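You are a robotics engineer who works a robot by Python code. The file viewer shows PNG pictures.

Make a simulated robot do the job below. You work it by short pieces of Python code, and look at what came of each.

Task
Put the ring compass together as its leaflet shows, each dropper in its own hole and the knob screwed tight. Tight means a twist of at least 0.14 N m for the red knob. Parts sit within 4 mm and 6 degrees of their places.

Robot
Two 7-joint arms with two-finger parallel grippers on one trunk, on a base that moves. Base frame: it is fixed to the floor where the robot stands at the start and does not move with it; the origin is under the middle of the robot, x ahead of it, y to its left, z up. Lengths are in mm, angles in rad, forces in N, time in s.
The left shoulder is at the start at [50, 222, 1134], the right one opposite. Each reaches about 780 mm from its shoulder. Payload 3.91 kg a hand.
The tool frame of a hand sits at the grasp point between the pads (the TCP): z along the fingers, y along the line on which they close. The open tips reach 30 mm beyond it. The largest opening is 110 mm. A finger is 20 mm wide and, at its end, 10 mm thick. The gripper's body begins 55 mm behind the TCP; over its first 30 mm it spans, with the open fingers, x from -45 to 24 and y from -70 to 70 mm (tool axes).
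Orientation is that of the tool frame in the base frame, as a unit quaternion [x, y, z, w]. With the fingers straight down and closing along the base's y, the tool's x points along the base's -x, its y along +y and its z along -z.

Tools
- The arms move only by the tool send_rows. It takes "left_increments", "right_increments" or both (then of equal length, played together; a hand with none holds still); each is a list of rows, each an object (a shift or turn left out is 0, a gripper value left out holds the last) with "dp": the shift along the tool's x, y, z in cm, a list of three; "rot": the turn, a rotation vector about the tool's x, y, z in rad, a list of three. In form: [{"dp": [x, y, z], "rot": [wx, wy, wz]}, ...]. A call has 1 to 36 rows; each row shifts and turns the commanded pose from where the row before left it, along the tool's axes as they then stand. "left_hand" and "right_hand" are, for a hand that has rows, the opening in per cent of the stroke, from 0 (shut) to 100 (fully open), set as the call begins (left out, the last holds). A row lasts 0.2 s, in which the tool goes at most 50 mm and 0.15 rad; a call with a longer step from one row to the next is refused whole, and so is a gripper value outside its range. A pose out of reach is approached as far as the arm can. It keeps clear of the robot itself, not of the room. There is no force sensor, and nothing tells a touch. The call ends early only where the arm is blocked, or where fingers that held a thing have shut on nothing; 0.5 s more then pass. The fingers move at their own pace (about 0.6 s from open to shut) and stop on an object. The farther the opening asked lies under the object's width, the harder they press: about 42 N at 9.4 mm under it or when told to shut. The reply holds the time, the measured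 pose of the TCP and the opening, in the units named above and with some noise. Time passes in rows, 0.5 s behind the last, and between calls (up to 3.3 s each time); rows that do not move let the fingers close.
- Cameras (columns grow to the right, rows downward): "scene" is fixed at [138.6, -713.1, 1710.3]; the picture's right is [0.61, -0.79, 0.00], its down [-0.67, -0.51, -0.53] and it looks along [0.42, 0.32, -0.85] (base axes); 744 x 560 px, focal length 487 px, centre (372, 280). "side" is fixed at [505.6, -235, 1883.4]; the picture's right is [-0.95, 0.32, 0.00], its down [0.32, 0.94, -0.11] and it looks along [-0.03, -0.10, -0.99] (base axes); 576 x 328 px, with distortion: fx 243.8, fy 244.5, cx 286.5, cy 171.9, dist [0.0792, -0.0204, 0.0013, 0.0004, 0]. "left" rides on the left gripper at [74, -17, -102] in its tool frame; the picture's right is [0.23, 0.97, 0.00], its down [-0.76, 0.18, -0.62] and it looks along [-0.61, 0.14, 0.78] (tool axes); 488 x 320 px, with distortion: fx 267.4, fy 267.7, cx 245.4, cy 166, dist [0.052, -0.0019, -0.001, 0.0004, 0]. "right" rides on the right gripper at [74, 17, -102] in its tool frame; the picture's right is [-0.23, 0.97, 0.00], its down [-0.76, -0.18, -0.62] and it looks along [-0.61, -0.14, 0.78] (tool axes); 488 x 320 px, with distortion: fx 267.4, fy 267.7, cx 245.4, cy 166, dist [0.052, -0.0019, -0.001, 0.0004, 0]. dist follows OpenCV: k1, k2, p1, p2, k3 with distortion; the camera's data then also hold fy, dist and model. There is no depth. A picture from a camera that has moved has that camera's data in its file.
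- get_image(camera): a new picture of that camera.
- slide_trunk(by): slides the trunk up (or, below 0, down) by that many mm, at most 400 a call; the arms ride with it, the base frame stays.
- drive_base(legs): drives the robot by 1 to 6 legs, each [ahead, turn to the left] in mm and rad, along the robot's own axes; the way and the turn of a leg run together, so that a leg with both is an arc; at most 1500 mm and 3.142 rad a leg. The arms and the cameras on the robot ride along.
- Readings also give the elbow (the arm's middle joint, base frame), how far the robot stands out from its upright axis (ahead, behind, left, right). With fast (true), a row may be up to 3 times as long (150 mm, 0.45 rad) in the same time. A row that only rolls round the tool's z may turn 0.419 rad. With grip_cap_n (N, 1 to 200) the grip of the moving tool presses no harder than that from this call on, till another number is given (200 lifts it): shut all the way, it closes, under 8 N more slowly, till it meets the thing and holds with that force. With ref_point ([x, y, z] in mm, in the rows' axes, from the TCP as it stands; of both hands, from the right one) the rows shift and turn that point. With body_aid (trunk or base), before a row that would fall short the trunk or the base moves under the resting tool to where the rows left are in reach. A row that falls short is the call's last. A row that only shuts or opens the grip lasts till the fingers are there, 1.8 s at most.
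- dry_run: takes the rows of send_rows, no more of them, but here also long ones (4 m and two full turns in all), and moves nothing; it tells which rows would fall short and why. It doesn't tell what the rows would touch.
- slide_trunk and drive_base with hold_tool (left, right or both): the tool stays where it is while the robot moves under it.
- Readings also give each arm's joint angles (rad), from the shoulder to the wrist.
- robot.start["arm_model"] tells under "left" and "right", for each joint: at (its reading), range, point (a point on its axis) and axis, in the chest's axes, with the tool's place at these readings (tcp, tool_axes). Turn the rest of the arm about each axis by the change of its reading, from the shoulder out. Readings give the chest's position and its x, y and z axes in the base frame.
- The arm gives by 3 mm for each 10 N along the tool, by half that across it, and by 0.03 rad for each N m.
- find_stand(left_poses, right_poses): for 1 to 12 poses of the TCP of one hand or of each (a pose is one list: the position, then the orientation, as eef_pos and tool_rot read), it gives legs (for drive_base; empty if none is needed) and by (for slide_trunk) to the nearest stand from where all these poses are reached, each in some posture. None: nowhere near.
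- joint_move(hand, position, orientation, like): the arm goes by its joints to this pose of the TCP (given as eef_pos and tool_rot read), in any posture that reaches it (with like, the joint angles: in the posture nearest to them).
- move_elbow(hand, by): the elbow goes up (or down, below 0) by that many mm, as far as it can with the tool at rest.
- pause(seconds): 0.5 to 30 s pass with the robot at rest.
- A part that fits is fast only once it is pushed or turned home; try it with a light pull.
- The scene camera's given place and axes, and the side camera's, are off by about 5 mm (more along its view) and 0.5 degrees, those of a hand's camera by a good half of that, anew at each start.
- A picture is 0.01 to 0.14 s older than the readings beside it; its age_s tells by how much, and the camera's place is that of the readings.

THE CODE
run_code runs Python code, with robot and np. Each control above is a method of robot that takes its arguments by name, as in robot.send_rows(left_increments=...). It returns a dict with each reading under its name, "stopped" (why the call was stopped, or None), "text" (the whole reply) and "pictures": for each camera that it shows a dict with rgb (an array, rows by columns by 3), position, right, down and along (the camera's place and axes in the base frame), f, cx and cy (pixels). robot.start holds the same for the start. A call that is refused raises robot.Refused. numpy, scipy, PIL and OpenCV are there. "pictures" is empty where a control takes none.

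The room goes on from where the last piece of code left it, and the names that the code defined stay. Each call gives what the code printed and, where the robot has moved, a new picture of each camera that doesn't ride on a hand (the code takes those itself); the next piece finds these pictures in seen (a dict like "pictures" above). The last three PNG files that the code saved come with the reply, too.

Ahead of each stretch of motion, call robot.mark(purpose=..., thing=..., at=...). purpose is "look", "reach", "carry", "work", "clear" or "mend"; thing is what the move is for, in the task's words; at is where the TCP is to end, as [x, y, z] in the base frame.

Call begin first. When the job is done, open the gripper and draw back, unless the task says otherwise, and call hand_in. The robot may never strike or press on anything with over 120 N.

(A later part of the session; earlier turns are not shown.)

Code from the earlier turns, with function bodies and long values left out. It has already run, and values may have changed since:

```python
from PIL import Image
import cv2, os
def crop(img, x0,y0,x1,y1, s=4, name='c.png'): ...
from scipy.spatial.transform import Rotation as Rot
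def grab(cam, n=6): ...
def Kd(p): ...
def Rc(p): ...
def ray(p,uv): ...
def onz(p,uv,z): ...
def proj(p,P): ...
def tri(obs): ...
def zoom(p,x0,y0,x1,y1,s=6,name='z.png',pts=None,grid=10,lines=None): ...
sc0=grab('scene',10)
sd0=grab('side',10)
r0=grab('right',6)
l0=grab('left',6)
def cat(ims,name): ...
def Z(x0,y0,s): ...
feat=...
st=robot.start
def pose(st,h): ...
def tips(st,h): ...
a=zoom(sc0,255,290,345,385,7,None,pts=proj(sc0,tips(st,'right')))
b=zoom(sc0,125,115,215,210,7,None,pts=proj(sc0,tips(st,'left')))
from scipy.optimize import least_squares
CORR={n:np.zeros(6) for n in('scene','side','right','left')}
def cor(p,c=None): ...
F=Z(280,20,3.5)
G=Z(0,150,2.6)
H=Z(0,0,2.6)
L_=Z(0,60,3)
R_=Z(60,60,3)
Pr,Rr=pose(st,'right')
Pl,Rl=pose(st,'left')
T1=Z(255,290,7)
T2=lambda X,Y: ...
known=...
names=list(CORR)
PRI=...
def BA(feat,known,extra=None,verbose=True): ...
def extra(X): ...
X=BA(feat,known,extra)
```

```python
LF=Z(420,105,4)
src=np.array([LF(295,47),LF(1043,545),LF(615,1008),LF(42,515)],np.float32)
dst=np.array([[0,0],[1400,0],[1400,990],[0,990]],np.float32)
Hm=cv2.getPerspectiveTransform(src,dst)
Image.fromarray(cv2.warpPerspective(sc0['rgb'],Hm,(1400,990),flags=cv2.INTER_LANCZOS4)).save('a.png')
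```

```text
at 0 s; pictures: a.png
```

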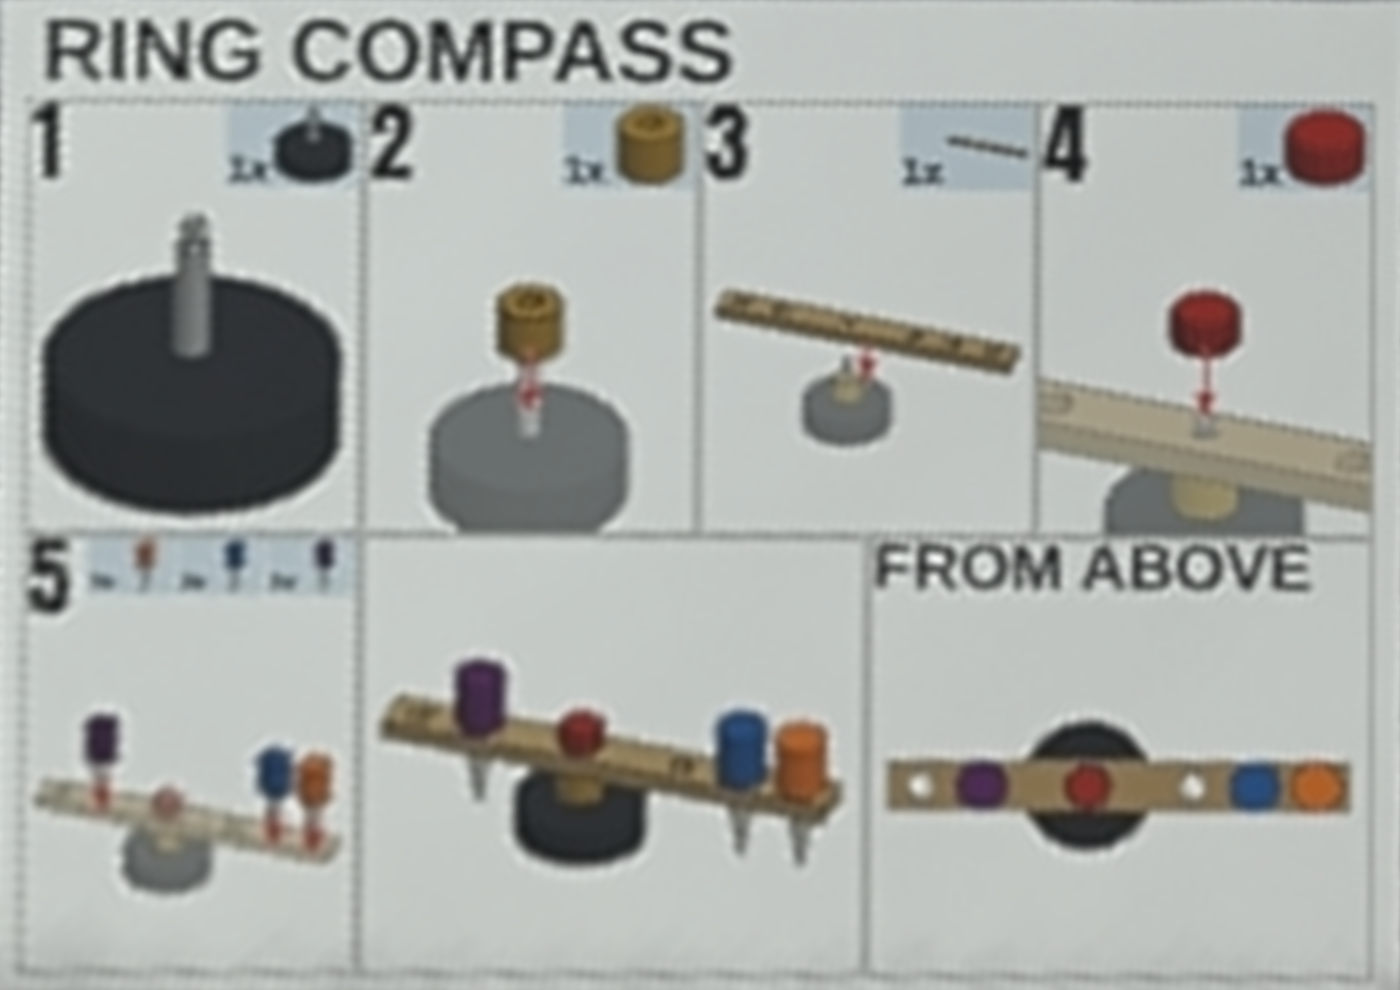

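```python
AM=robot.start['arm_model']
def fk(h,q,full=False):
    m=AM[h]; R=np.eye(3); t=np.zeros(3); pts=[];axs=[]
    for i in range(7):
        p=np.array(m['point'][i]); a=np.array(m['axis'][i]); a=a/np.linalg.norm(a)
        pts.append(R@p+t); axs.append(R@a)
        Ri=Rot.from_rotvec(a*(q[i]-m['at'][i])).as_matrix()
        t=R@(p-Ri@p)+t; R=R@Ri
    P=R@np.array(m['tcp'])+t; Rt=R@np.array(m['tool_axes']).T
    return (P,Rt,np.array(pts),np.array(axs)) if full else (P,Rt)
def ik(h,P,R,q0,it=80):
    q=np.array(q0,float); rg=np.array(AM[h]['range'])
    for _ in range(it):
        p,r,pts,axs=fk(h,q,True)
        e=np.r_[(P-p)/300,Rot.from_matrix(R@r.T).as_rotvec()]
        if np.linalg.norm(e)<1e-4:break
        J=np.r_[np.cross(axs,p-pts).T/300,axs.T]
        dq=J.T@np.linalg.solve(J@J.T+1e-3*np.eye(6),e); dq*=min(1,0.3/np.abs(dq).max())
        q=np.clip(q+dq,rg[:,0],rg[:,1])
    return q,np.linalg.norm(e)
Rz=lambda a:Rot.from_rotvec([0,0,a]).as_matrix()
def down(yaw): return Rz(yaw)@np.diag([-1.,1,-1])
def quat(R): return Rot.from_matrix(R).as_quat().tolist()
th=np.arctan2(-0.22,0.975); U=np.array([np.cos(th),np.sin(th),0]); V=np.array([-np.sin(th),np.cos(th),0])
for k in X: print(k,round(X[k]@U),round(X[k]@V))
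print('stool',onz(cor(sd0),F(520,135),0),'easel',onz(cor(sd0),F(755,305),0),'bin',onz(cor(sd0),F(825,135),0))
d=X['h1']-X['h5']; print('bar dir',np.degrees(np.arctan2(d[1],d[0])),np.linalg.norm(d))
tg={'right':[(570,-458,812),(698,-456,810),(446,-436,860),(418,-685,890),(556,-715,960),(382,-578,900)],'left':[(761,12,810),(446,-436,875)]}
for u0,v0,hd in[(240,-220,-13),(250,-200,-13),(250,-180,-20),(260,-150,-20),(260,-200,-30),(230,-220,-13),(250,-220,-20)]:
    B0=U*u0+V*v0; out=[]
    for h,s in(('right',-1),('left',1)):
        sh=B0+Rz(np.radians(hd))@[50,222*s,1134]
        out.append([round(np.linalg.norm(np.array(t)+[0,0,190]-sh)) for t in tg[h]])
    print(u0,v0,hd,B0,out)
print(robot.find_stand(left_poses=[list(t)+quat(down(th)) for t in tg['left']],right_poses=[list(t)+quat(down(th)) for t in tg['right']])['text'])
```

```text
pin_top 531 -327
pin_bot 531 -327
spacer_hole 657 -321
white 659 -179
white2 629 -730
h1 803 -180
h2 795 -221
hc 781 -292
h3 767 -363
h4 758 -404
h5 750 -446
purple 700 -576
orange 629 -576
blue 559 -576
knob 740 179
screw 506 -576
corner 440 276
stool [-897.15 -915.07    0.  ] easel [-1217.01  -384.42     0.  ] bin [-1499.84  -689.36     0.  ]
bar dir 66.10492744668313 271.21239060126635
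240 -220 -13 [ 185.69 -267.43    0.  ] [[409, 532, 281, 306, 432, 219], [501, 413]]
250 -200 -13 [ 199.85 -250.12    0.  ] [[395, 517, 265, 307, 429, 214], [485, 423]]
250 -180 -20 [ 204.25 -230.61    0.  ] [[416, 540, 284, 338, 461, 244], [457, 420]]
260 -150 -20 [ 220.61 -203.55    0.  ] [[402, 524, 268, 346, 463, 246], [439, 442]]
260 -200 -30 [ 209.6  -252.32    0.  ] [[448, 572, 317, 354, 482, 267], [430, 367]]
230 -220 -13 [ 175.94 -265.23    0.  ] [[418, 541, 290, 315, 442, 228], [510, 419]]
250 -220 -20 [ 195.45 -269.63    0.  ] [[426, 550, 298, 320, 447, 235], [471, 386]]
legs: [[0.0, -0.785], [318.2, 0.0], [0.0, 0.524]]
by: -200.0
at 0 s; pictures: scene, side
```

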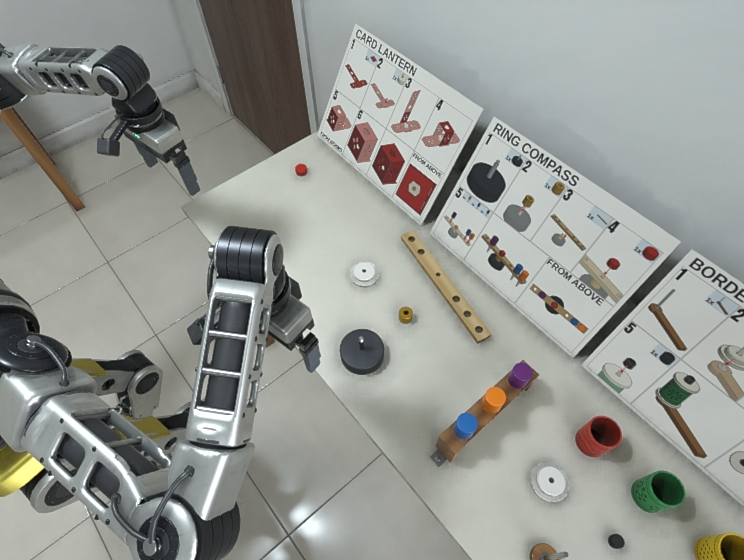

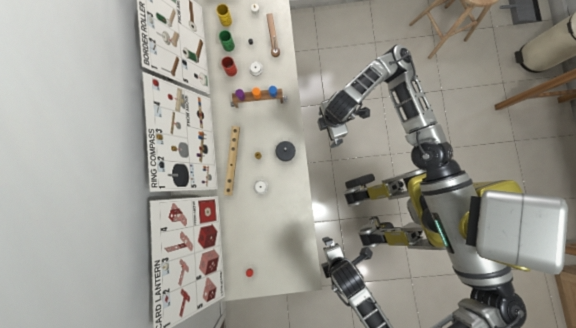

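```python
B0=np.array([190,-254,0.])
robot.mark(purpose='reach',thing='ring compass parts on the table',at=(B0+Rz(-0.227)@[296,-412,1085]).round().tolist())
st=robot.drive_base(legs=[[0,-1.08],[212,0],[112,0.853]])
print(st['text'])
```

```text
time_s: 6.8
left_eef_pos: [614.4, -333.9, 1068.7]
left_tool_rot: [0.095, 0.995, 0.0, 0.0]
left_opening: 110.1
left_joint angles: [1.77, 0.194, -1.41, 1.471, 1.751, -1.784, 1.314]
left_elbow: [576.9, -55.0, 1195.1]
right_eef_pos: [408.9, -707.7, 1085.0]
right_tool_rot: [0.096, 0.995, 0.0, 0.0]
right_opening: 110.0
right_joint angles: [0.651, 1.592, -0.148, 2.026, -1.318, 2.009, -2.639]
right_elbow: [157.5, -766.7, 1150.6]
trunk travel left (down, up): [-375.0, 107.0]
robot x, y, heading: [195.9, -247.6, -0.191]
stands out: [475.0, 293.0, 321.0, 580.0]
chest position: [194.7, -246.7, 1134.2]
chest axes: [[0.9816, -0.1911, -0.0001], [0.1911, 0.9816, 0.0], [0.0001, 0.0, 1.0]]
at 7 s; pictures: scene, side
```

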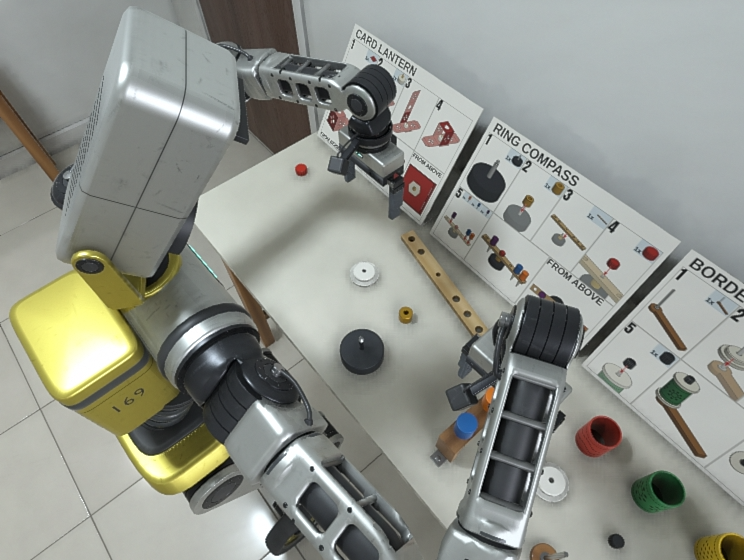

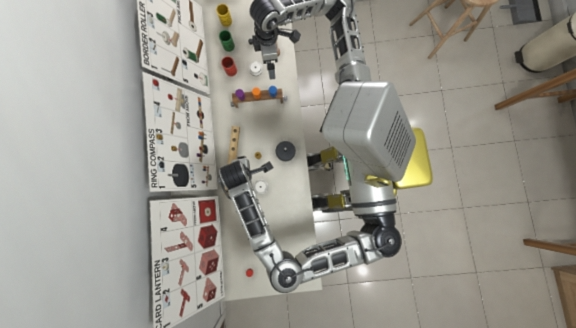

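```python
_grab=grab
def grab(cam,n=4):
    p=_grab(cam,n); p['name']=cam; p['st']={k:v for k,v in st.items() if k!='pictures'}; return p
r1=grab('right');l1=grab('left');sc1=grab('scene');sd1=grab('side')
a=robot.get_image(camera='right')['pictures']['right']['rgb'].astype(float); print(np.abs(a-r1['f32']).mean())
allp=np.array(list(X.values()))
zoom(r1,0,0,488,260,2.7,'a.png',pts=proj(cor(r1),allp),grid=20)
zoom(l1,0,0,488,260,2.7,'b.png',pts=proj(cor(l1),allp),grid=20)
zoom(sc1,330,150,420,230,9,'c.png',pts=proj(cor(sc1),tips(st,'left')))
```

```text
4.729318220628415
at 7 s; pictures: a.png, b.png, c.png
```

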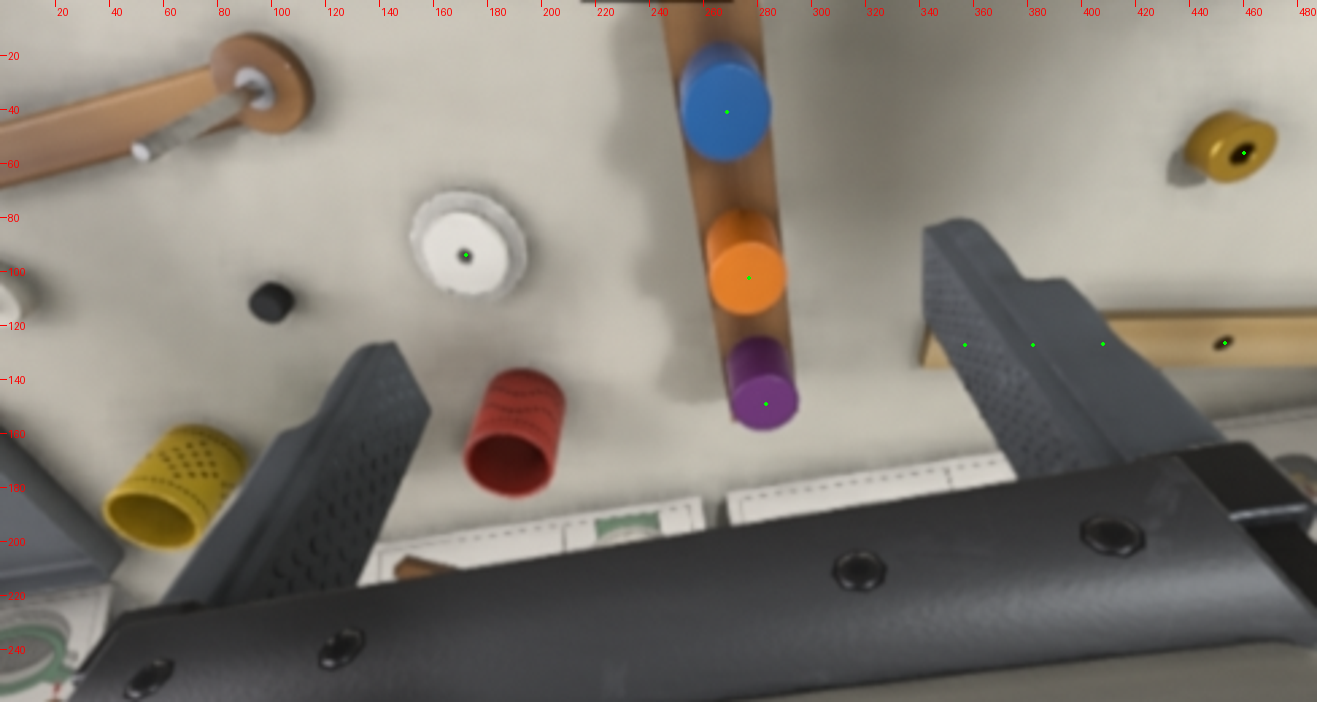

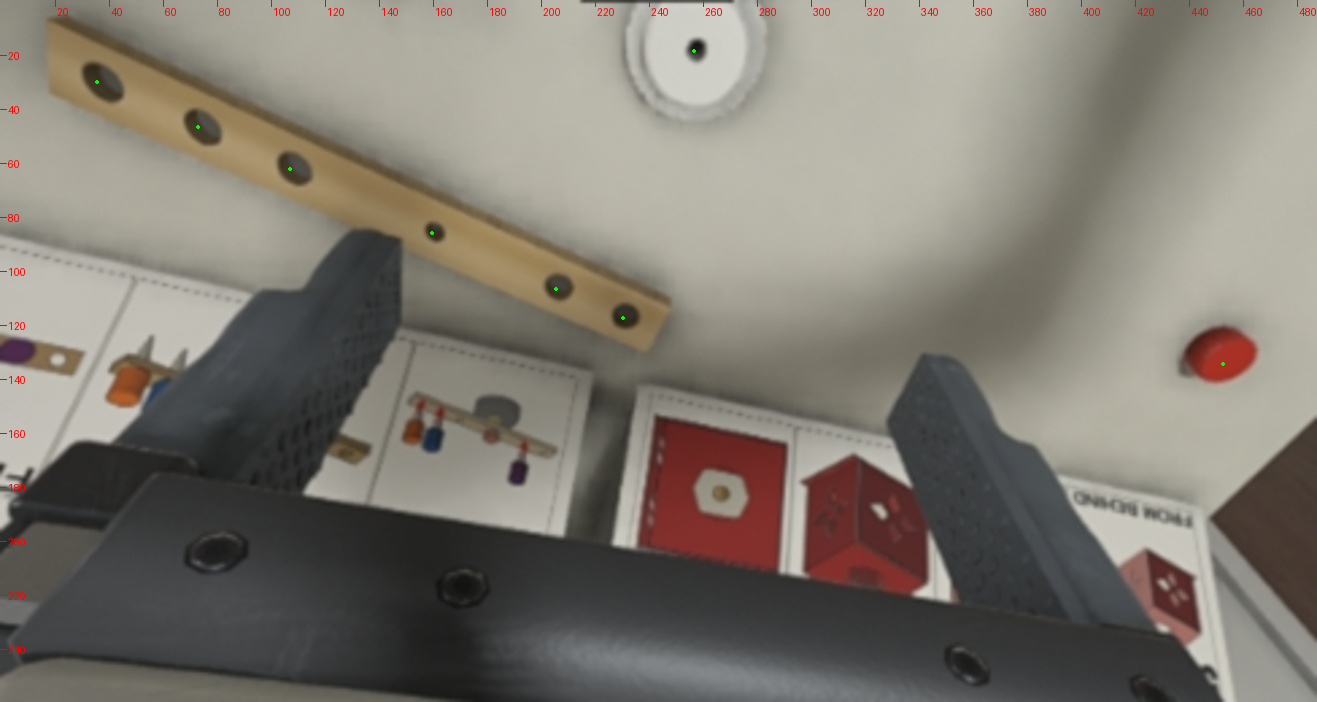

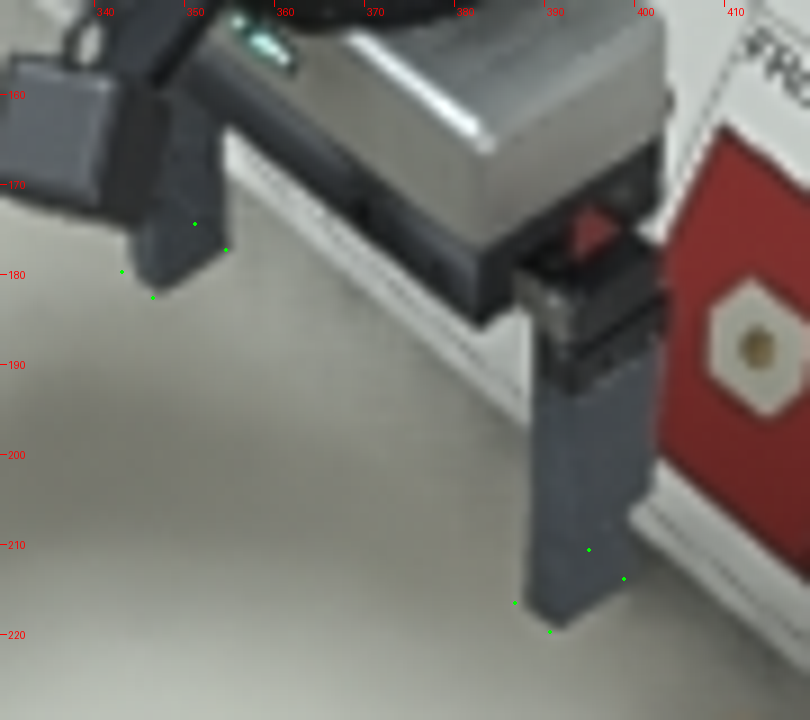

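```python
from scipy.ndimage import map_coordinates, gaussian_filter1d
def circ(C,r,ang,R=np.eye(3)): return np.array(C)+(np.c_[np.cos(ang),np.sin(ang),0*ang]*r)@R.T
def edges(p,uv,nrm,w=2.5,chan=None):
    ts=np.arange(-w-1,w+1.01,0.1); out=[];sg=[]
    img=p['f32']
    for c,n in zip(uv,nrm):
        xs=c[0]+ts*n[0]; ys=c[1]+ts*n[1]
        if xs.min()<0 or ys.min()<0 or xs.max()>img.shape[1]-1 or ys.max()>img.shape[0]-1: out.append(c);sg.append(0);continue
        pr=np.array([map_coordinates(img[:,:,k],[ys,xs],order=1) for k in range(3)])
        g=gaussian_filter1d(pr,5,axis=1,order=1,mode='nearest')*10
        g=np.linalg.norm(g,axis=0) if chan is None else np.array(chan)@g
        i=np.argmax(g[10:-10])+10
        out.append(c+ts[i]*n); sg.append(g[i] if 10<i<len(ts)-11 else 0)
    return np.array(out),np.array(sg)
def onplane(q,uvs,C,R):
    K,d=Kd(q); n=cv2.undistortPoints(np.array(uvs,float).reshape(-1,1,2),K,d)[:,0]
    v=np.c_[n,np.ones(len(n))]@Rc(q); o=np.array(q['position'])
    t=((np.array(C)-o)@R[:,2])/(v@R[:,2]); return o+v*t[:,None]
def fitc(p,C,r,w=2.5,arcs=None,fixr=False,chan=None,R=np.eye(3),q=None,thr=4):
    q=cor(p) if q is None else q; C=np.array(C,float)
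    ang=np.radians(np.concatenate([np.arange(a,b,5.) for a,b in (arcs or [(0,360)])]))
    for it in range(3):
        uv=proj(q,circ(C,r,ang,R)); t=proj(q,circ(C,r,ang+.01,R))-uv; n=np.c_[t[:,1],-t[:,0]]; n/=np.linalg.norm(n,axis=1)[:,None]
        n*=np.sign(np.sum(n*(uv-proj(q,C)),axis=1))[:,None]
        e,sg=edges(p,uv,n,w if it==0 else min(w,1.5),chan); e=e[sg>thr]
        Pp=(onplane(q,e,C,R)-C)@R
        f=lambda x:np.linalg.norm(Pp[:,:2]-x[:2],axis=1)-(r if fixr else x[2])
        s=least_squares(f,[0,0,r],loss='cauchy',f_scale=0.25)
        C=C+R[:,:2]@s.x[:2]; r=r if fixr else s.x[2]
    return dict(C=C,r=r,uv=proj(q,C)[0],e=e,rms=np.median(np.abs(s.fun)),n=len(e))
def show(f): return f"C={f['C']} r={f['r']:.2f} rms={f['rms']:.2f} n={f['n']}"
def setobs(k,p,uv,s=0.3):
    feat[k]=[o for o in feat.get(k,[]) if o[0] is not p]+[(p,tuple(uv),s)]
E1=[];E2=[];E3=[]
for k,r in(('h1',8),('h2',8),('hc',5.3),('h3',8),('h4',8),('h5',8),('white',4.5)):
    f=fitc(l1,X[k],r,3,chan=[.6,.6,.6]);print('l1',k,show(f));setobs(k,l1,f['uv']);E1+=list(f['e'])
    f=fitc(sc0,X[k],r,1.5,chan=[.6,.6,.6]);print('sc',k,show(f));setobs(k,sc0,f['uv'],.2);E3+=list(f['e'])
for k,r in(('hc',5.3),('spacer_hole',5.3),('white2',4.5)):
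    f=fitc(r1,X[k],r,2,chan=[.6,.6,.6]);print('r1',k,show(f));setobs(k,r1,f['uv']);E2+=list(f['e'])
for k in('blue','orange','purple'):
    f=fitc(r1,X[k],16.5,2);print('r1',k,show(f));setobs(k,r1,f['uv']);E2+=list(f['e'])
    f=fitc(sc0,X[k],16.5,1.5);print('sc',k,show(f));setobs(k,sc0,f['uv']);E3+=list(f['e'])
setobs('knob',l1,(452.5,132),0.7)
X=BA(feat,known,extra)
zoom(l1,10,0,290,140,4.5,'a.png',pts=E1);zoom(r1,230,0,488,170,5,'b.png',pts=E2);zoom(l1,420,105,480,155,12,'c.png',pts=proj(cor(l1),X['knob']))
```

```text
l1 h1 C=[ 742.69 -350.07  789.95] r=8.07 rms=0.03 n=72
sc h1 C=[ 743.8  -352.3   789.95] r=7.90 rms=0.26 n=72
l1 h2 C=[ 725.83 -388.69  789.95] r=8.10 rms=0.14 n=72
sc h2 C=[ 726.8  -390.73  789.95] r=7.79 rms=0.22 n=72
l1 hc C=[ 696.9  -454.33  789.96] r=5.10 rms=0.12 n=72
sc hc C=[ 697.51 -456.49  789.96] r=4.68 rms=0.24 n=72
l1 h3 C=[ 667.75 -520.07  789.96] r=8.24 rms=0.11 n=72
sc h3 C=[ 667.78 -522.65  789.96] r=8.01 rms=0.21 n=72
l1 h4 C=[ 650.84 -558.65  789.96] r=8.23 rms=0.12 n=72
sc h4 C=[ 650.57 -561.38  789.96] r=7.85 rms=0.20 n=72
l1 h5 C=[ 633.95 -597.06  789.96] r=8.26 rms=0.09 n=72
sc h5 C=[ 633.46 -599.83  789.96] r=8.11 rms=0.03 n=72
l1 white C=[ 603.01 -318.58  794.53] r=4.20 rms=0.11 n=72
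sc white C=[ 603.54 -319.64  794.53] r=3.89 rms=0.24 n=72
r1 hc C=[ 697.84 -456.86  789.96] r=4.78 rms=0.17 n=72
r1 spacer_hole C=[ 570.55 -458.21  799.65] r=5.10 rms=0.10 n=72
r1 white2 C=[ 453.31 -851.82  794.49] r=4.01 rms=0.14 n=72
r1 blue C=[ 419.36 -685.05  886.6 ] r=17.34 rms=0.11 n=64
sc blue C=[ 418.31 -684.83  886.6 ] r=17.46 rms=0.17 n=68
r1 orange C=[ 487.68 -700.43  886.59] r=17.40 rms=0.12 n=69
sc orange C=[ 487.04 -700.32  886.59] r=17.53 rms=0.17 n=69
r1 purple C=[ 555.79 -715.84  886.58] r=17.39 rms=0.18 n=68
sc purple C=[ 555.73 -716.1   886.58] r=17.57 rms=0.20 n=62
pin_top [ 445.89 -435.04  855.04] [0.3, 0.2, 0.2]
pin_bot [ 445.89 -435.05  807.48] [0.1, 0.1]
spacer_hole [ 569.94 -456.56  798.21] [0.2, 0.5, 0.1, 0.0]
white [ 602.37 -318.77  794.07] [0.1, 0.2, 0.2, 0.1, 0.0]
white2 [ 453.28 -850.52  794.02] [0.2, 0.5, 0.4]
h1 [ 743.22 -350.49  787.6 ] [0.0, 0.7, 0.4, 0.1]
h2 [ 726.39 -388.86  787.53] [0.0, 0.1, 0.1]
hc [ 697.47 -454.76  787.54] [0.1, 0.2, 0.0, 0.3]
h3 [ 668.05 -520.96  787.52] [0.2, 0.1, 0.1]
h4 [ 651.09 -559.73  787.51] [0.2, 0.1, 0.1]
h5 [ 634.17 -598.29  787.5 ] [0.3, 0.1, 0.1]
purple [ 556.19 -714.98  885.26] [0.5, 0.1, 0.1]
orange [ 487.75 -699.63  885.3 ] [0.2, 0.1, 0.1]
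blue [ 419.17 -684.44  885.31] [0.3, 0.2, 0.1, 0.1]
knob [759.47  13.92 786.65] [0.4, 0.0, 0.9]
screw [ 366.71 -672.92  778.71] [0.3, 0.6, 0.1]
corner [487.78 171.28 780.21] [0.7, 0.4, 0.4]
[[-0.2, 0.2], [-0.3, -0.6], [0.2, 0.1], [0.4, -0.2], [-0.6, -0.3], [-0.4, -0.7], [-1.6, 0.1], [-1.5, 0.6], [-1.0, -0.6], [-0.2, 0.9], [1.1, -1.1], [1.0, 0.9], [1.3, -0.4], [-0.5, 0.4]]
scene [-1.2  -4.26  6.17] [-0.07 -0.64  0.39]
side [-0.15  2.67  4.02] [-0.13 -0.04  0.05]
right [ 0.13  1.02 -1.82] [-0.04  0.1  -0.28]
left [-2.38  0.95 -2.95] [ 0.19  0.34 -0.37]
at 7 s; pictures: a.png, b.png, c.png
```

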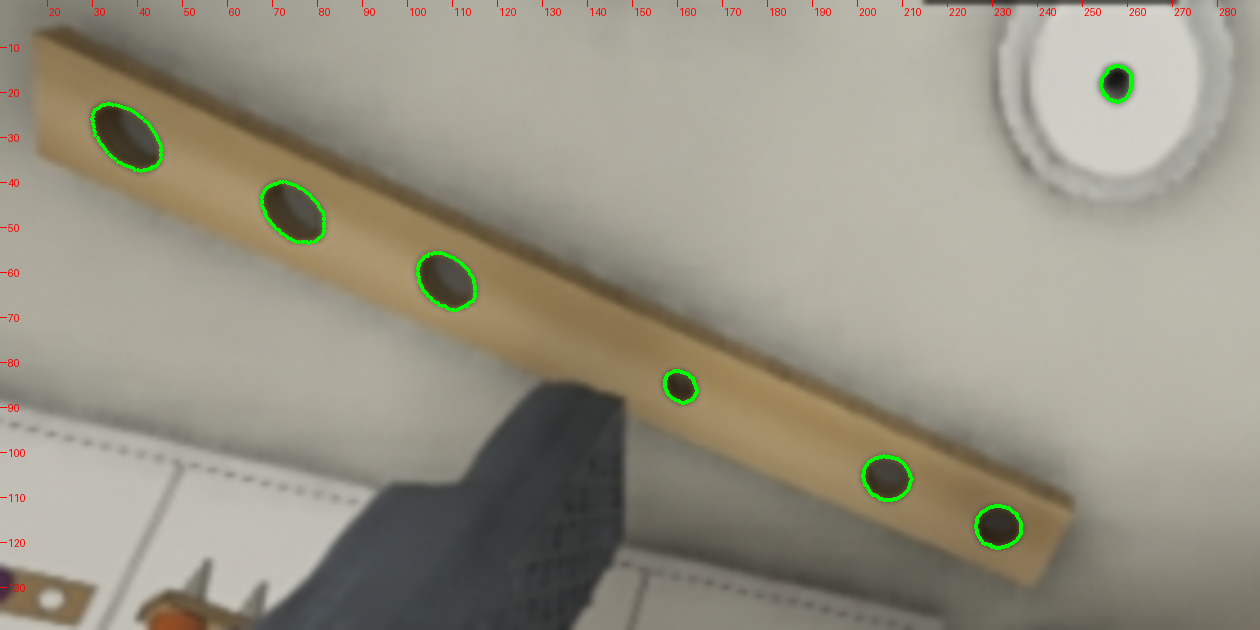

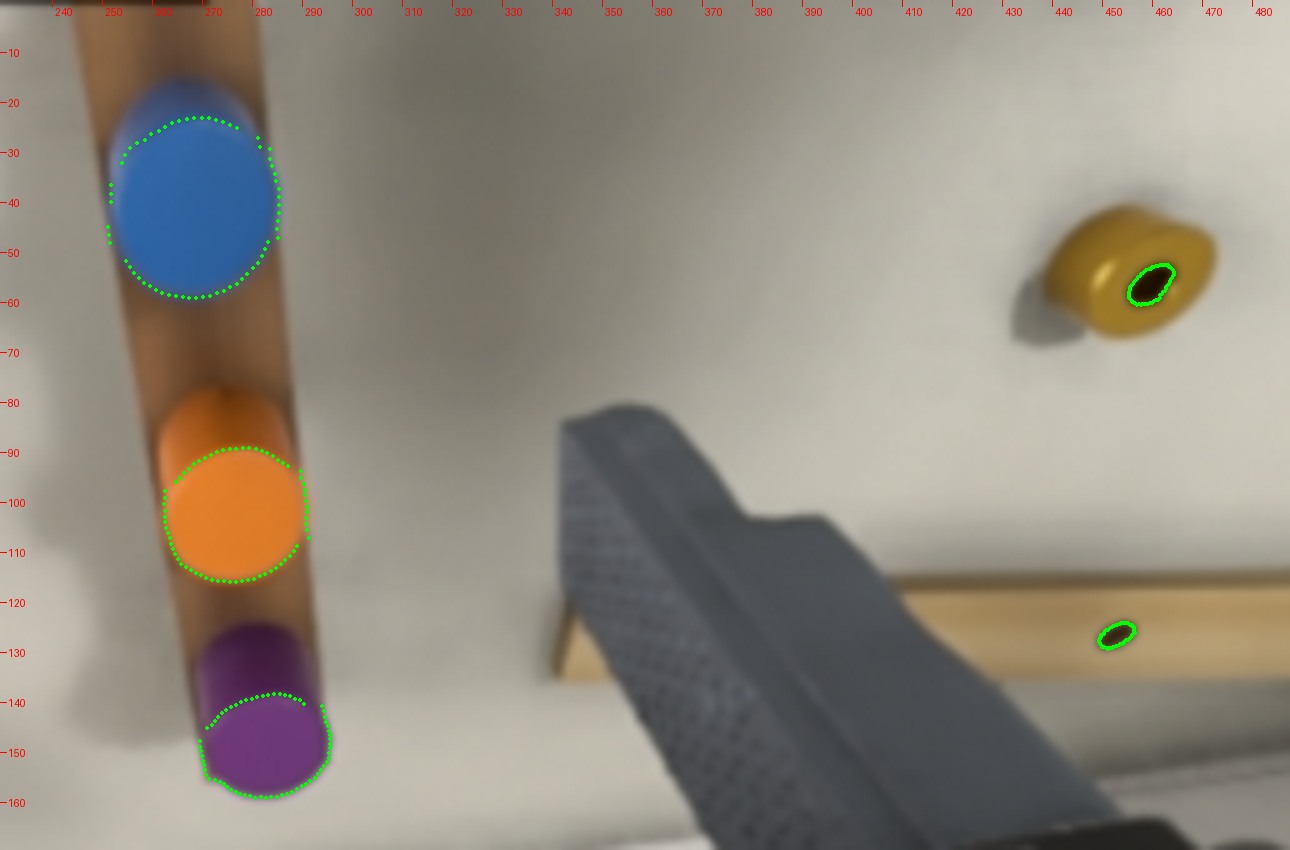

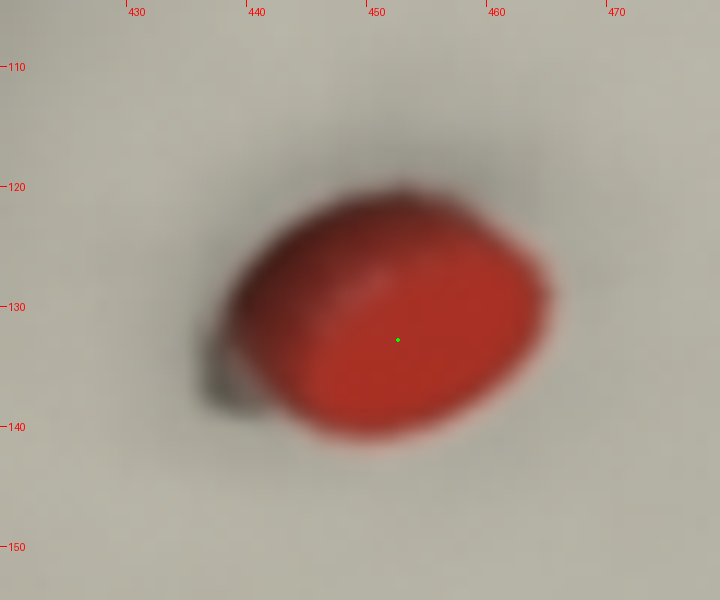

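```python
from scipy.spatial.transform import Slerp
CMD={h:(pose(st,h)[0],down(-0.191)) for h in('left','right')}
def path(P0,R0,wps,v=220,acc=450,w=0.7,rad=30,rspan=(0,1),vend=None):
    """wps: list of points, last item (P,R) gives final rotation; rounded corners, eased speed"""
    R1=wps[-1][1]; pts=[np.array(P0,float)]+[np.array(a,float) for a in wps[:-1]]+[np.array(wps[-1][0],float)]
    D=[pts[0]]
    for i in range(1,len(pts)-1):
        a,b,c=pts[i-1:i+2]; la=np.linalg.norm(b-a); lc=np.linalg.norm(c-b)
        ra=min(rad,la*(0.95 if i==1 else .5)); rc=min(rad,lc*(0.95 if i==len(pts)-2 else .5))
        p=b+(a-b)/la*ra; q=b+(c-b)/lc*rc
        D+=[(1-t)**2*p+2*t*(1-t)*b+t*t*q for t in np.linspace(0,1,15)]
    D=np.array(D+[pts[-1]]); s=np.r_[0,np.cumsum(np.linalg.norm(np.diff(D,axis=0),axis=1))]; L=s[-1]
    rv=Rot.from_matrix(R0.T@R1).as_rotvec(); ang=np.linalg.norm(rv)
    T=L/v+v/acc if L>v*v/acc else 2*np.sqrt(L/acc)
    n=max(1,int(np.ceil(T/0.2)))
    while True:
        f=min(0.5,max(v/acc/(n*0.2),0.15)); t=np.arange(1,n+1)/n
        e=np.where(t<f,t*t/(2*f),np.where(t>1-f,1-f-(1-t)**2/(2*f),t-f/2))/(1-f)
        er=np.clip((e-rspan[0])/(rspan[1]-rspan[0]),0,1)
        if np.diff(np.r_[0,er]).max()*ang<=w*0.2 and np.diff(np.r_[0,e]).max()*L<49: break
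        n+=1
    return [(np.array([np.interp(x*L,s,D[:,k]) for k in range(3)]),R0@Rot.from_rotvec(rv*y).as_matrix()) for x,y in zip(e,er)]
def rows(P0,R0,poses):
    out=[]
    for P,R in poses:
        out.append({'dp':(R0.T@(P-P0)/10).round(5).tolist(),'rot':Rot.from_matrix(R0.T@R).as_rotvec().round(6).tolist()}); P0,R0=P,R
    return out
def rep(h):
    P,R=pose(st,h)
    print(h,'t',st['time_s'],'pos',P,'err',P-CMD[h][0],'rot err(mrad)',(Rot.from_matrix(R@CMD[h][1].T).as_rotvec()*1000).round(1),'open',st[h+'_opening'],'q',st[h+'_joint angles'],'elbow',st[h+'_elbow'],'chest',st['chest position'],'stopped',st['stopped'])
def play(h,poses,hand=None,dry=False,**kw):
    global st
    a={h+'_increments':rows(*CMD[h],poses)}
    if dry:
        print(len(poses),robot.dry_run(**a)['text']); return
    if hand is not None:a[h+'_hand']=hand
    st=robot.send_rows(**a,**kw); CMD[h]=poses[-1]; rep(h)
    if st['stopped']: print(st['text'])
def go(h,wps,hand=None,dry=False,kw={},**k): play(h,path(*CMD[h],wps,**k),hand,dry,**kw)
def grip(h,hand,n=1,**kw): play(h,[CMD[h]]*n,hand,**kw)
YL=np.radians(35); YR=np.radians(-68)
go('left',[[740,-30,960],([759.5,13.5,868],down(YL))],dry=True,rad=90)
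go('right',[[550,-488,950],([570,-456.6,875],down(YR))],dry=True,rad=70)
go('right',[[570,-456.6,875],[446,-435,900],([697.5,-455,808],down(np.radians(-114)))],dry=True,rad=5)
```

```text
13 every row is in reach
11 right hand would fall short: row 10, 11 (row 10: joint 1, 2 at its end (1 is at the shoulder); short by 17.0 mm and 0.052 rad; another posture of the arm reaches the last pose; with body_aid the robot looks for a place from which the rows are in reach)
20 right hand would fall short: row 10, 15, 16, 17, 18, 19, 20 (row 10: joint 1, 2 at its end (1 is at the shoulder); short by 17.0 mm and 0.07 rad; another posture of the arm reaches the last pose; with body_aid the robot looks for a place from which the rows are in reach)
at 7 s; pictures: scene, side
```

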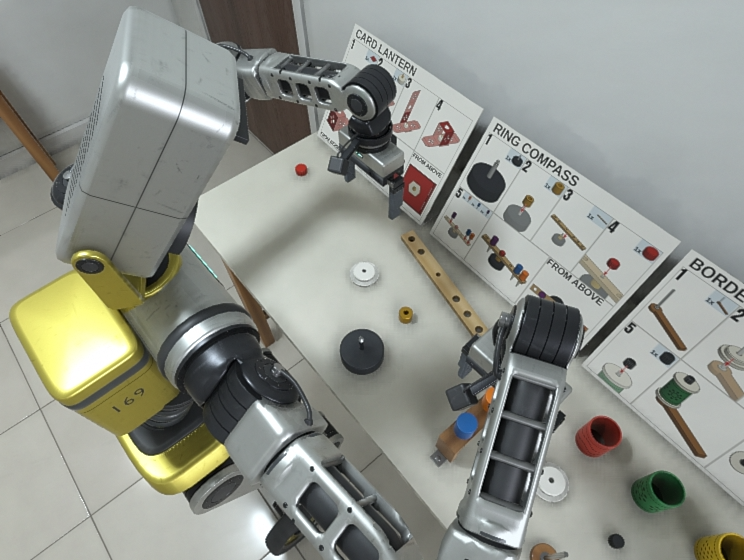

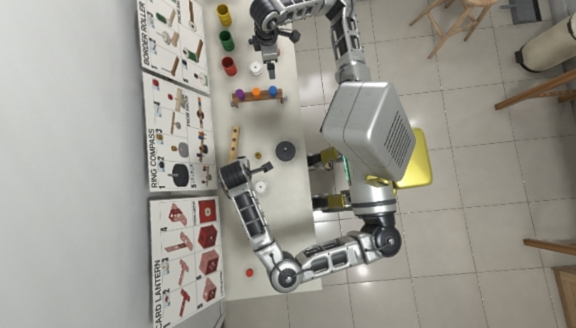

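```python
def chest(): return np.array(st['chest position']),np.array(st['chest axes']).T
def ikw(h,P,R,q0):
    c,A=chest(); return ik(h,A.T@(np.array(P)-c),A.T@R,q0)
def fkw(h,q):
    c,A=chest(); P,R,pts,ax=fk(h,q,True); return A@P+c,A@R,pts@A.T+c
print(fkw('right',st['right_joint angles'])[0],st['right_eef_pos'],fkw('left',st['left_joint angles'])[0],st['left_eef_pos'])
H1=np.array([570,-456.6,875.])
tail=path(H1,down(YR),[[570,-456.6,808],[570,-456.6,890],[446,-435,890],[446,-435,840],[446,-435,890],([697.5,-455,808],down(np.radians(-114)))],rad=3,v=240,acc=2000)
for via in ([[480,-690,1010]],[[500,-640,980]],[[440,-690,990],[560,-500,940]],[[520,-700,1050]],[[540,-600,960]],[]):
    ps=path(*CMD['right'],via+[(H1,down(YR))],rad=100)
    print(via); play('right',(ps+tail)[:36],dry=True)
q,e=ikw('right',H1,down(YR),[1.4,0.9,-1.3,1.6,-1.5,1.6,-1.3]);print(q,e,fkw('right',q)[2][3])
for t in np.linspace(0,1,6):
    P,R,pts=fkw('right',np.array(st['right_joint angles'])*(1-t)+q*t);print(P,R[:,2],pts[3])
```

```text
[ 410.2  -708.44 1085.99] [408.9, -707.7, 1085.0] [ 615.55 -335.11 1070.61] [614.4, -333.9, 1068.7]
[[480, -690, 1010]]
28 right hand would fall short: row 11, 12, 13, 14, 15, 25, 26, 27, 28 (row 11: joint 1, 2 at its end (1 is at the shoulder); short by 13.0 mm and 0.035 rad; another posture of the arm reaches the last pose; with body_aid the robot looks for a place from which the rows are in reach)
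[[500, -640, 980]]
27 right hand would fall short: row 10, 11, 12, 13, 14, 24, 25, 26, 27 (row 10: joint 1, 2 at its end (1 is at the shoulder); short by 14.0 mm and 0.035 rad; another posture of the arm reaches the last pose; with body_aid the robot looks for a place from which the rows are in reach)
[[440, -690, 990], [560, -500, 940]]
28 every row is in reach
[[520, -700, 1050]]
28 right hand would fall short: row 11, 12, 13, 14, 15, 25, 26, 27, 28 (row 11: joint 1, 2 at its end (1 is at the shoulder); short by 14.0 mm and 0.035 rad; another posture of the arm reaches the last pose; with body_aid the robot looks for a place from which the rows are in reach)
[[540, -600, 960]]
27 right hand would fall short: row 10, 11, 12, 13, 14, 24, 25, 26, 27 (row 10: joint 1, 2 at its end (1 is at the shoulder); short by 15.0 mm and 0.035 rad; another posture of the arm reaches the last pose; with body_aid the robot looks for a place from which the rows are in reach)
[]
27 right hand would fall short: row 10, 11, 12, 13, 14, 24, 25, 26, 27 (row 10: joint 1, 2 at its end (1 is at the shoulder); short by 13.0 mm and 0.035 rad; another posture of the arm reaches the last pose; with body_aid the robot looks for a place from which the rows are in reach)
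[ 1.31  0.69 -1.49  1.89 -1.79  1.56 -0.95] 8.577532794423146e-07 [ 399.21 -689.21 1073.49]
[ 410.2  -708.44 1085.99] [ 0. -0. -1.] [ 157.83 -769.15 1148.9 ]
[ 454.72 -681.67 1028.43] [ 0.    0.11 -0.99] [ 196.46 -771.5  1107.87]
[ 498.24 -634.24  978.93] [-0.02  0.16 -0.99] [ 244.55 -764.26 1078.52]
[ 533.81 -573.77  938.41] [-0.03  0.16 -0.99] [ 297.54 -747.62 1062.94]
[ 557.44 -510.81  904.8 ] [-0.04  0.1  -0.99] [ 350.6  -722.26 1061.61]
[ 570.02 -456.62  875.  ] [-0. -0. -1.] [ 399.21 -689.21 1073.49]
at 7 s; pictures: scene, side
```

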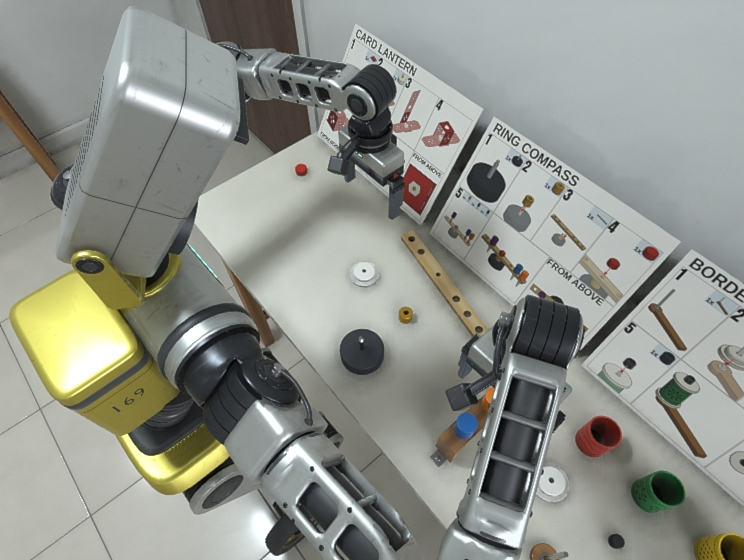

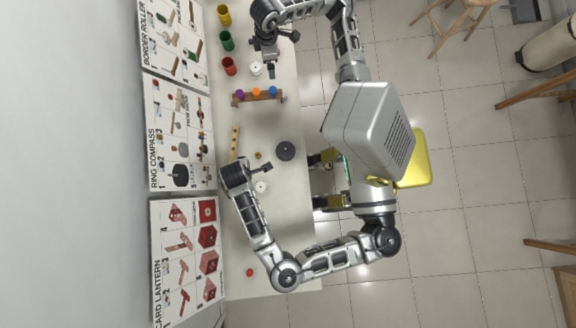

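```python
def camat(h,P,R):
    p0=r1 if h=='right' else l1; P0,R0=pose(p0['st'],h); q=dict(p0)
    q['position']=np.array(P)+R@R0.T@(np.array(p0['position'])-P0)
    for k in('right','down','along'): q[k]=R@R0.T@np.array(p0[k])
    return q
for y in(-68,-85,-95):
    print(y,proj(cor(camat('right',[568,-460,890],down(np.radians(y)))),[X['pin_top'],X['pin_bot'],X['spacer_hole'],X['hc'],X['h3']]).round().tolist())
robot.mark(purpose='reach',thing='red knob',at=[759.5,13.5,868])
go('left',[[740,-30,950],([759.5,13.5,868],down(YL))],hand=50,rad=90)
```

```text
-68 [[-11.0, 31.0], [48.0, 12.0], [247.0, 77.0], [405.0, 94.0], [338.0, 155.0]]
-85 [[16.0, 104.0], [63.0, 73.0], [246.0, 77.0], [425.0, 41.0], [366.0, 128.0]]
-95 [[37.0, 138.0], [77.0, 103.0], [245.0, 76.0], [431.0, 5.0], [381.0, 108.0]]
left t 9.8 pos [761.5  11.6 866.9] err [ 2.  -1.9 -1.1] rot err(mrad) [1.3 2.5 0.4] open 55.1 q [1.382, 0.949, -1.532, 1.344, 1.491, -1.436, 1.197] elbow [511.0, 150.7, 1101.3] chest [194.8, -246.7, 1133.9] stopped None
at 10 s; pictures: scene, side
```

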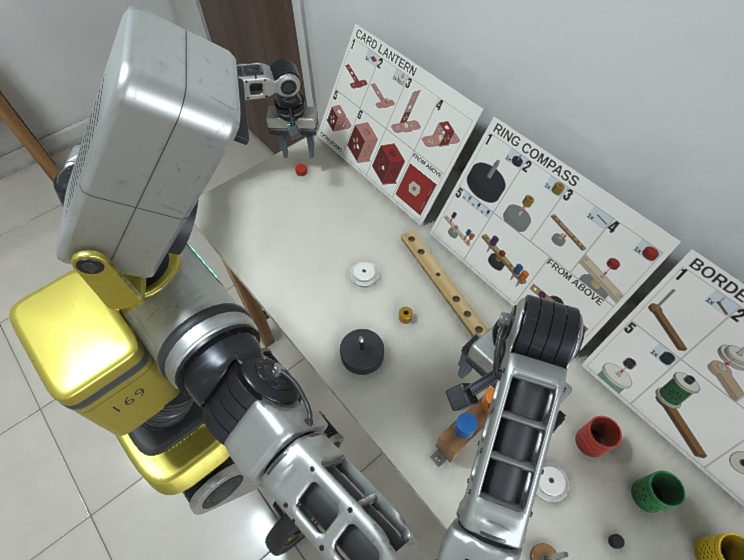

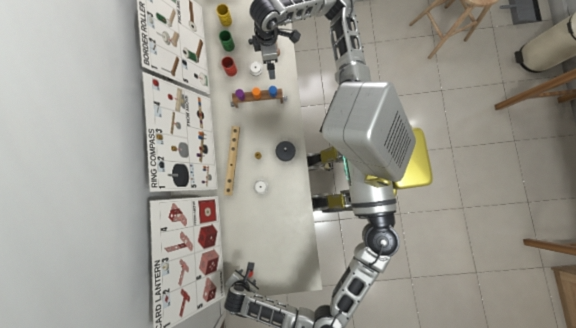

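```python
l2=grab('left'); sc2=grab('scene'); r1b=grab('right')
YS=np.radians(-88); H1=np.array([569,-458,888.])
q,e=ikw('right',H1,down(YS),[1.45,0.7,-1.55,1.89,-1.65,1.5,-0.6]);print(q,e,fkw('right',q)[2][3])
robot.mark(purpose='reach',thing='brass spacer',at=[570,-456.6,810])
st=robot.joint_move(hand='right',position=H1.tolist(),orientation=quat(down(YS)),like=q.tolist())
CMD['right']=(H1,down(YS)); rep('right'); rep('left')
r2=grab('right',6)
zoom(r2,0,0,488,260,2.7,'a.png',pts=proj(cor(r2),np.array(list(X.values()))),grid=20)
zoom(l2,120,0,370,200,5,'b.png',pts=proj(cor(l2),np.r_[[X['knob']],tips(l2['st'],'left')]),grid=20)
```

```text
[ 1.43  0.7  -1.59  1.91 -1.71  1.5  -0.58] 5.338421481789635e-06 [ 402.14 -692.51 1100.24]
right t 12.6 pos [ 569.1 -457.8  887.8] err [ 0.1  0.2 -0.2] rot err(mrad) [-1.4  1.4 -3.8] open 110.0 q [1.419, 0.695, -1.571, 1.899, -1.71, 1.52, -0.586] elbow [401.7, -692.0, 1095.9] chest [194.8, -246.6, 1134.2] stopped None
left t 12.6 pos [761.4  11.2 867.3] err [ 1.9 -2.3 -0.7] rot err(mrad) [ 0.7  4.4 -3.4] open 55.1 q [1.405, 0.949, -1.566, 1.346, 1.506, -1.422, 1.201] elbow [511.4, 151.4, 1100.6] chest [194.8, -246.6, 1134.2] stopped None
at 13 s; pictures: scene, side, a.png, b.png
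```

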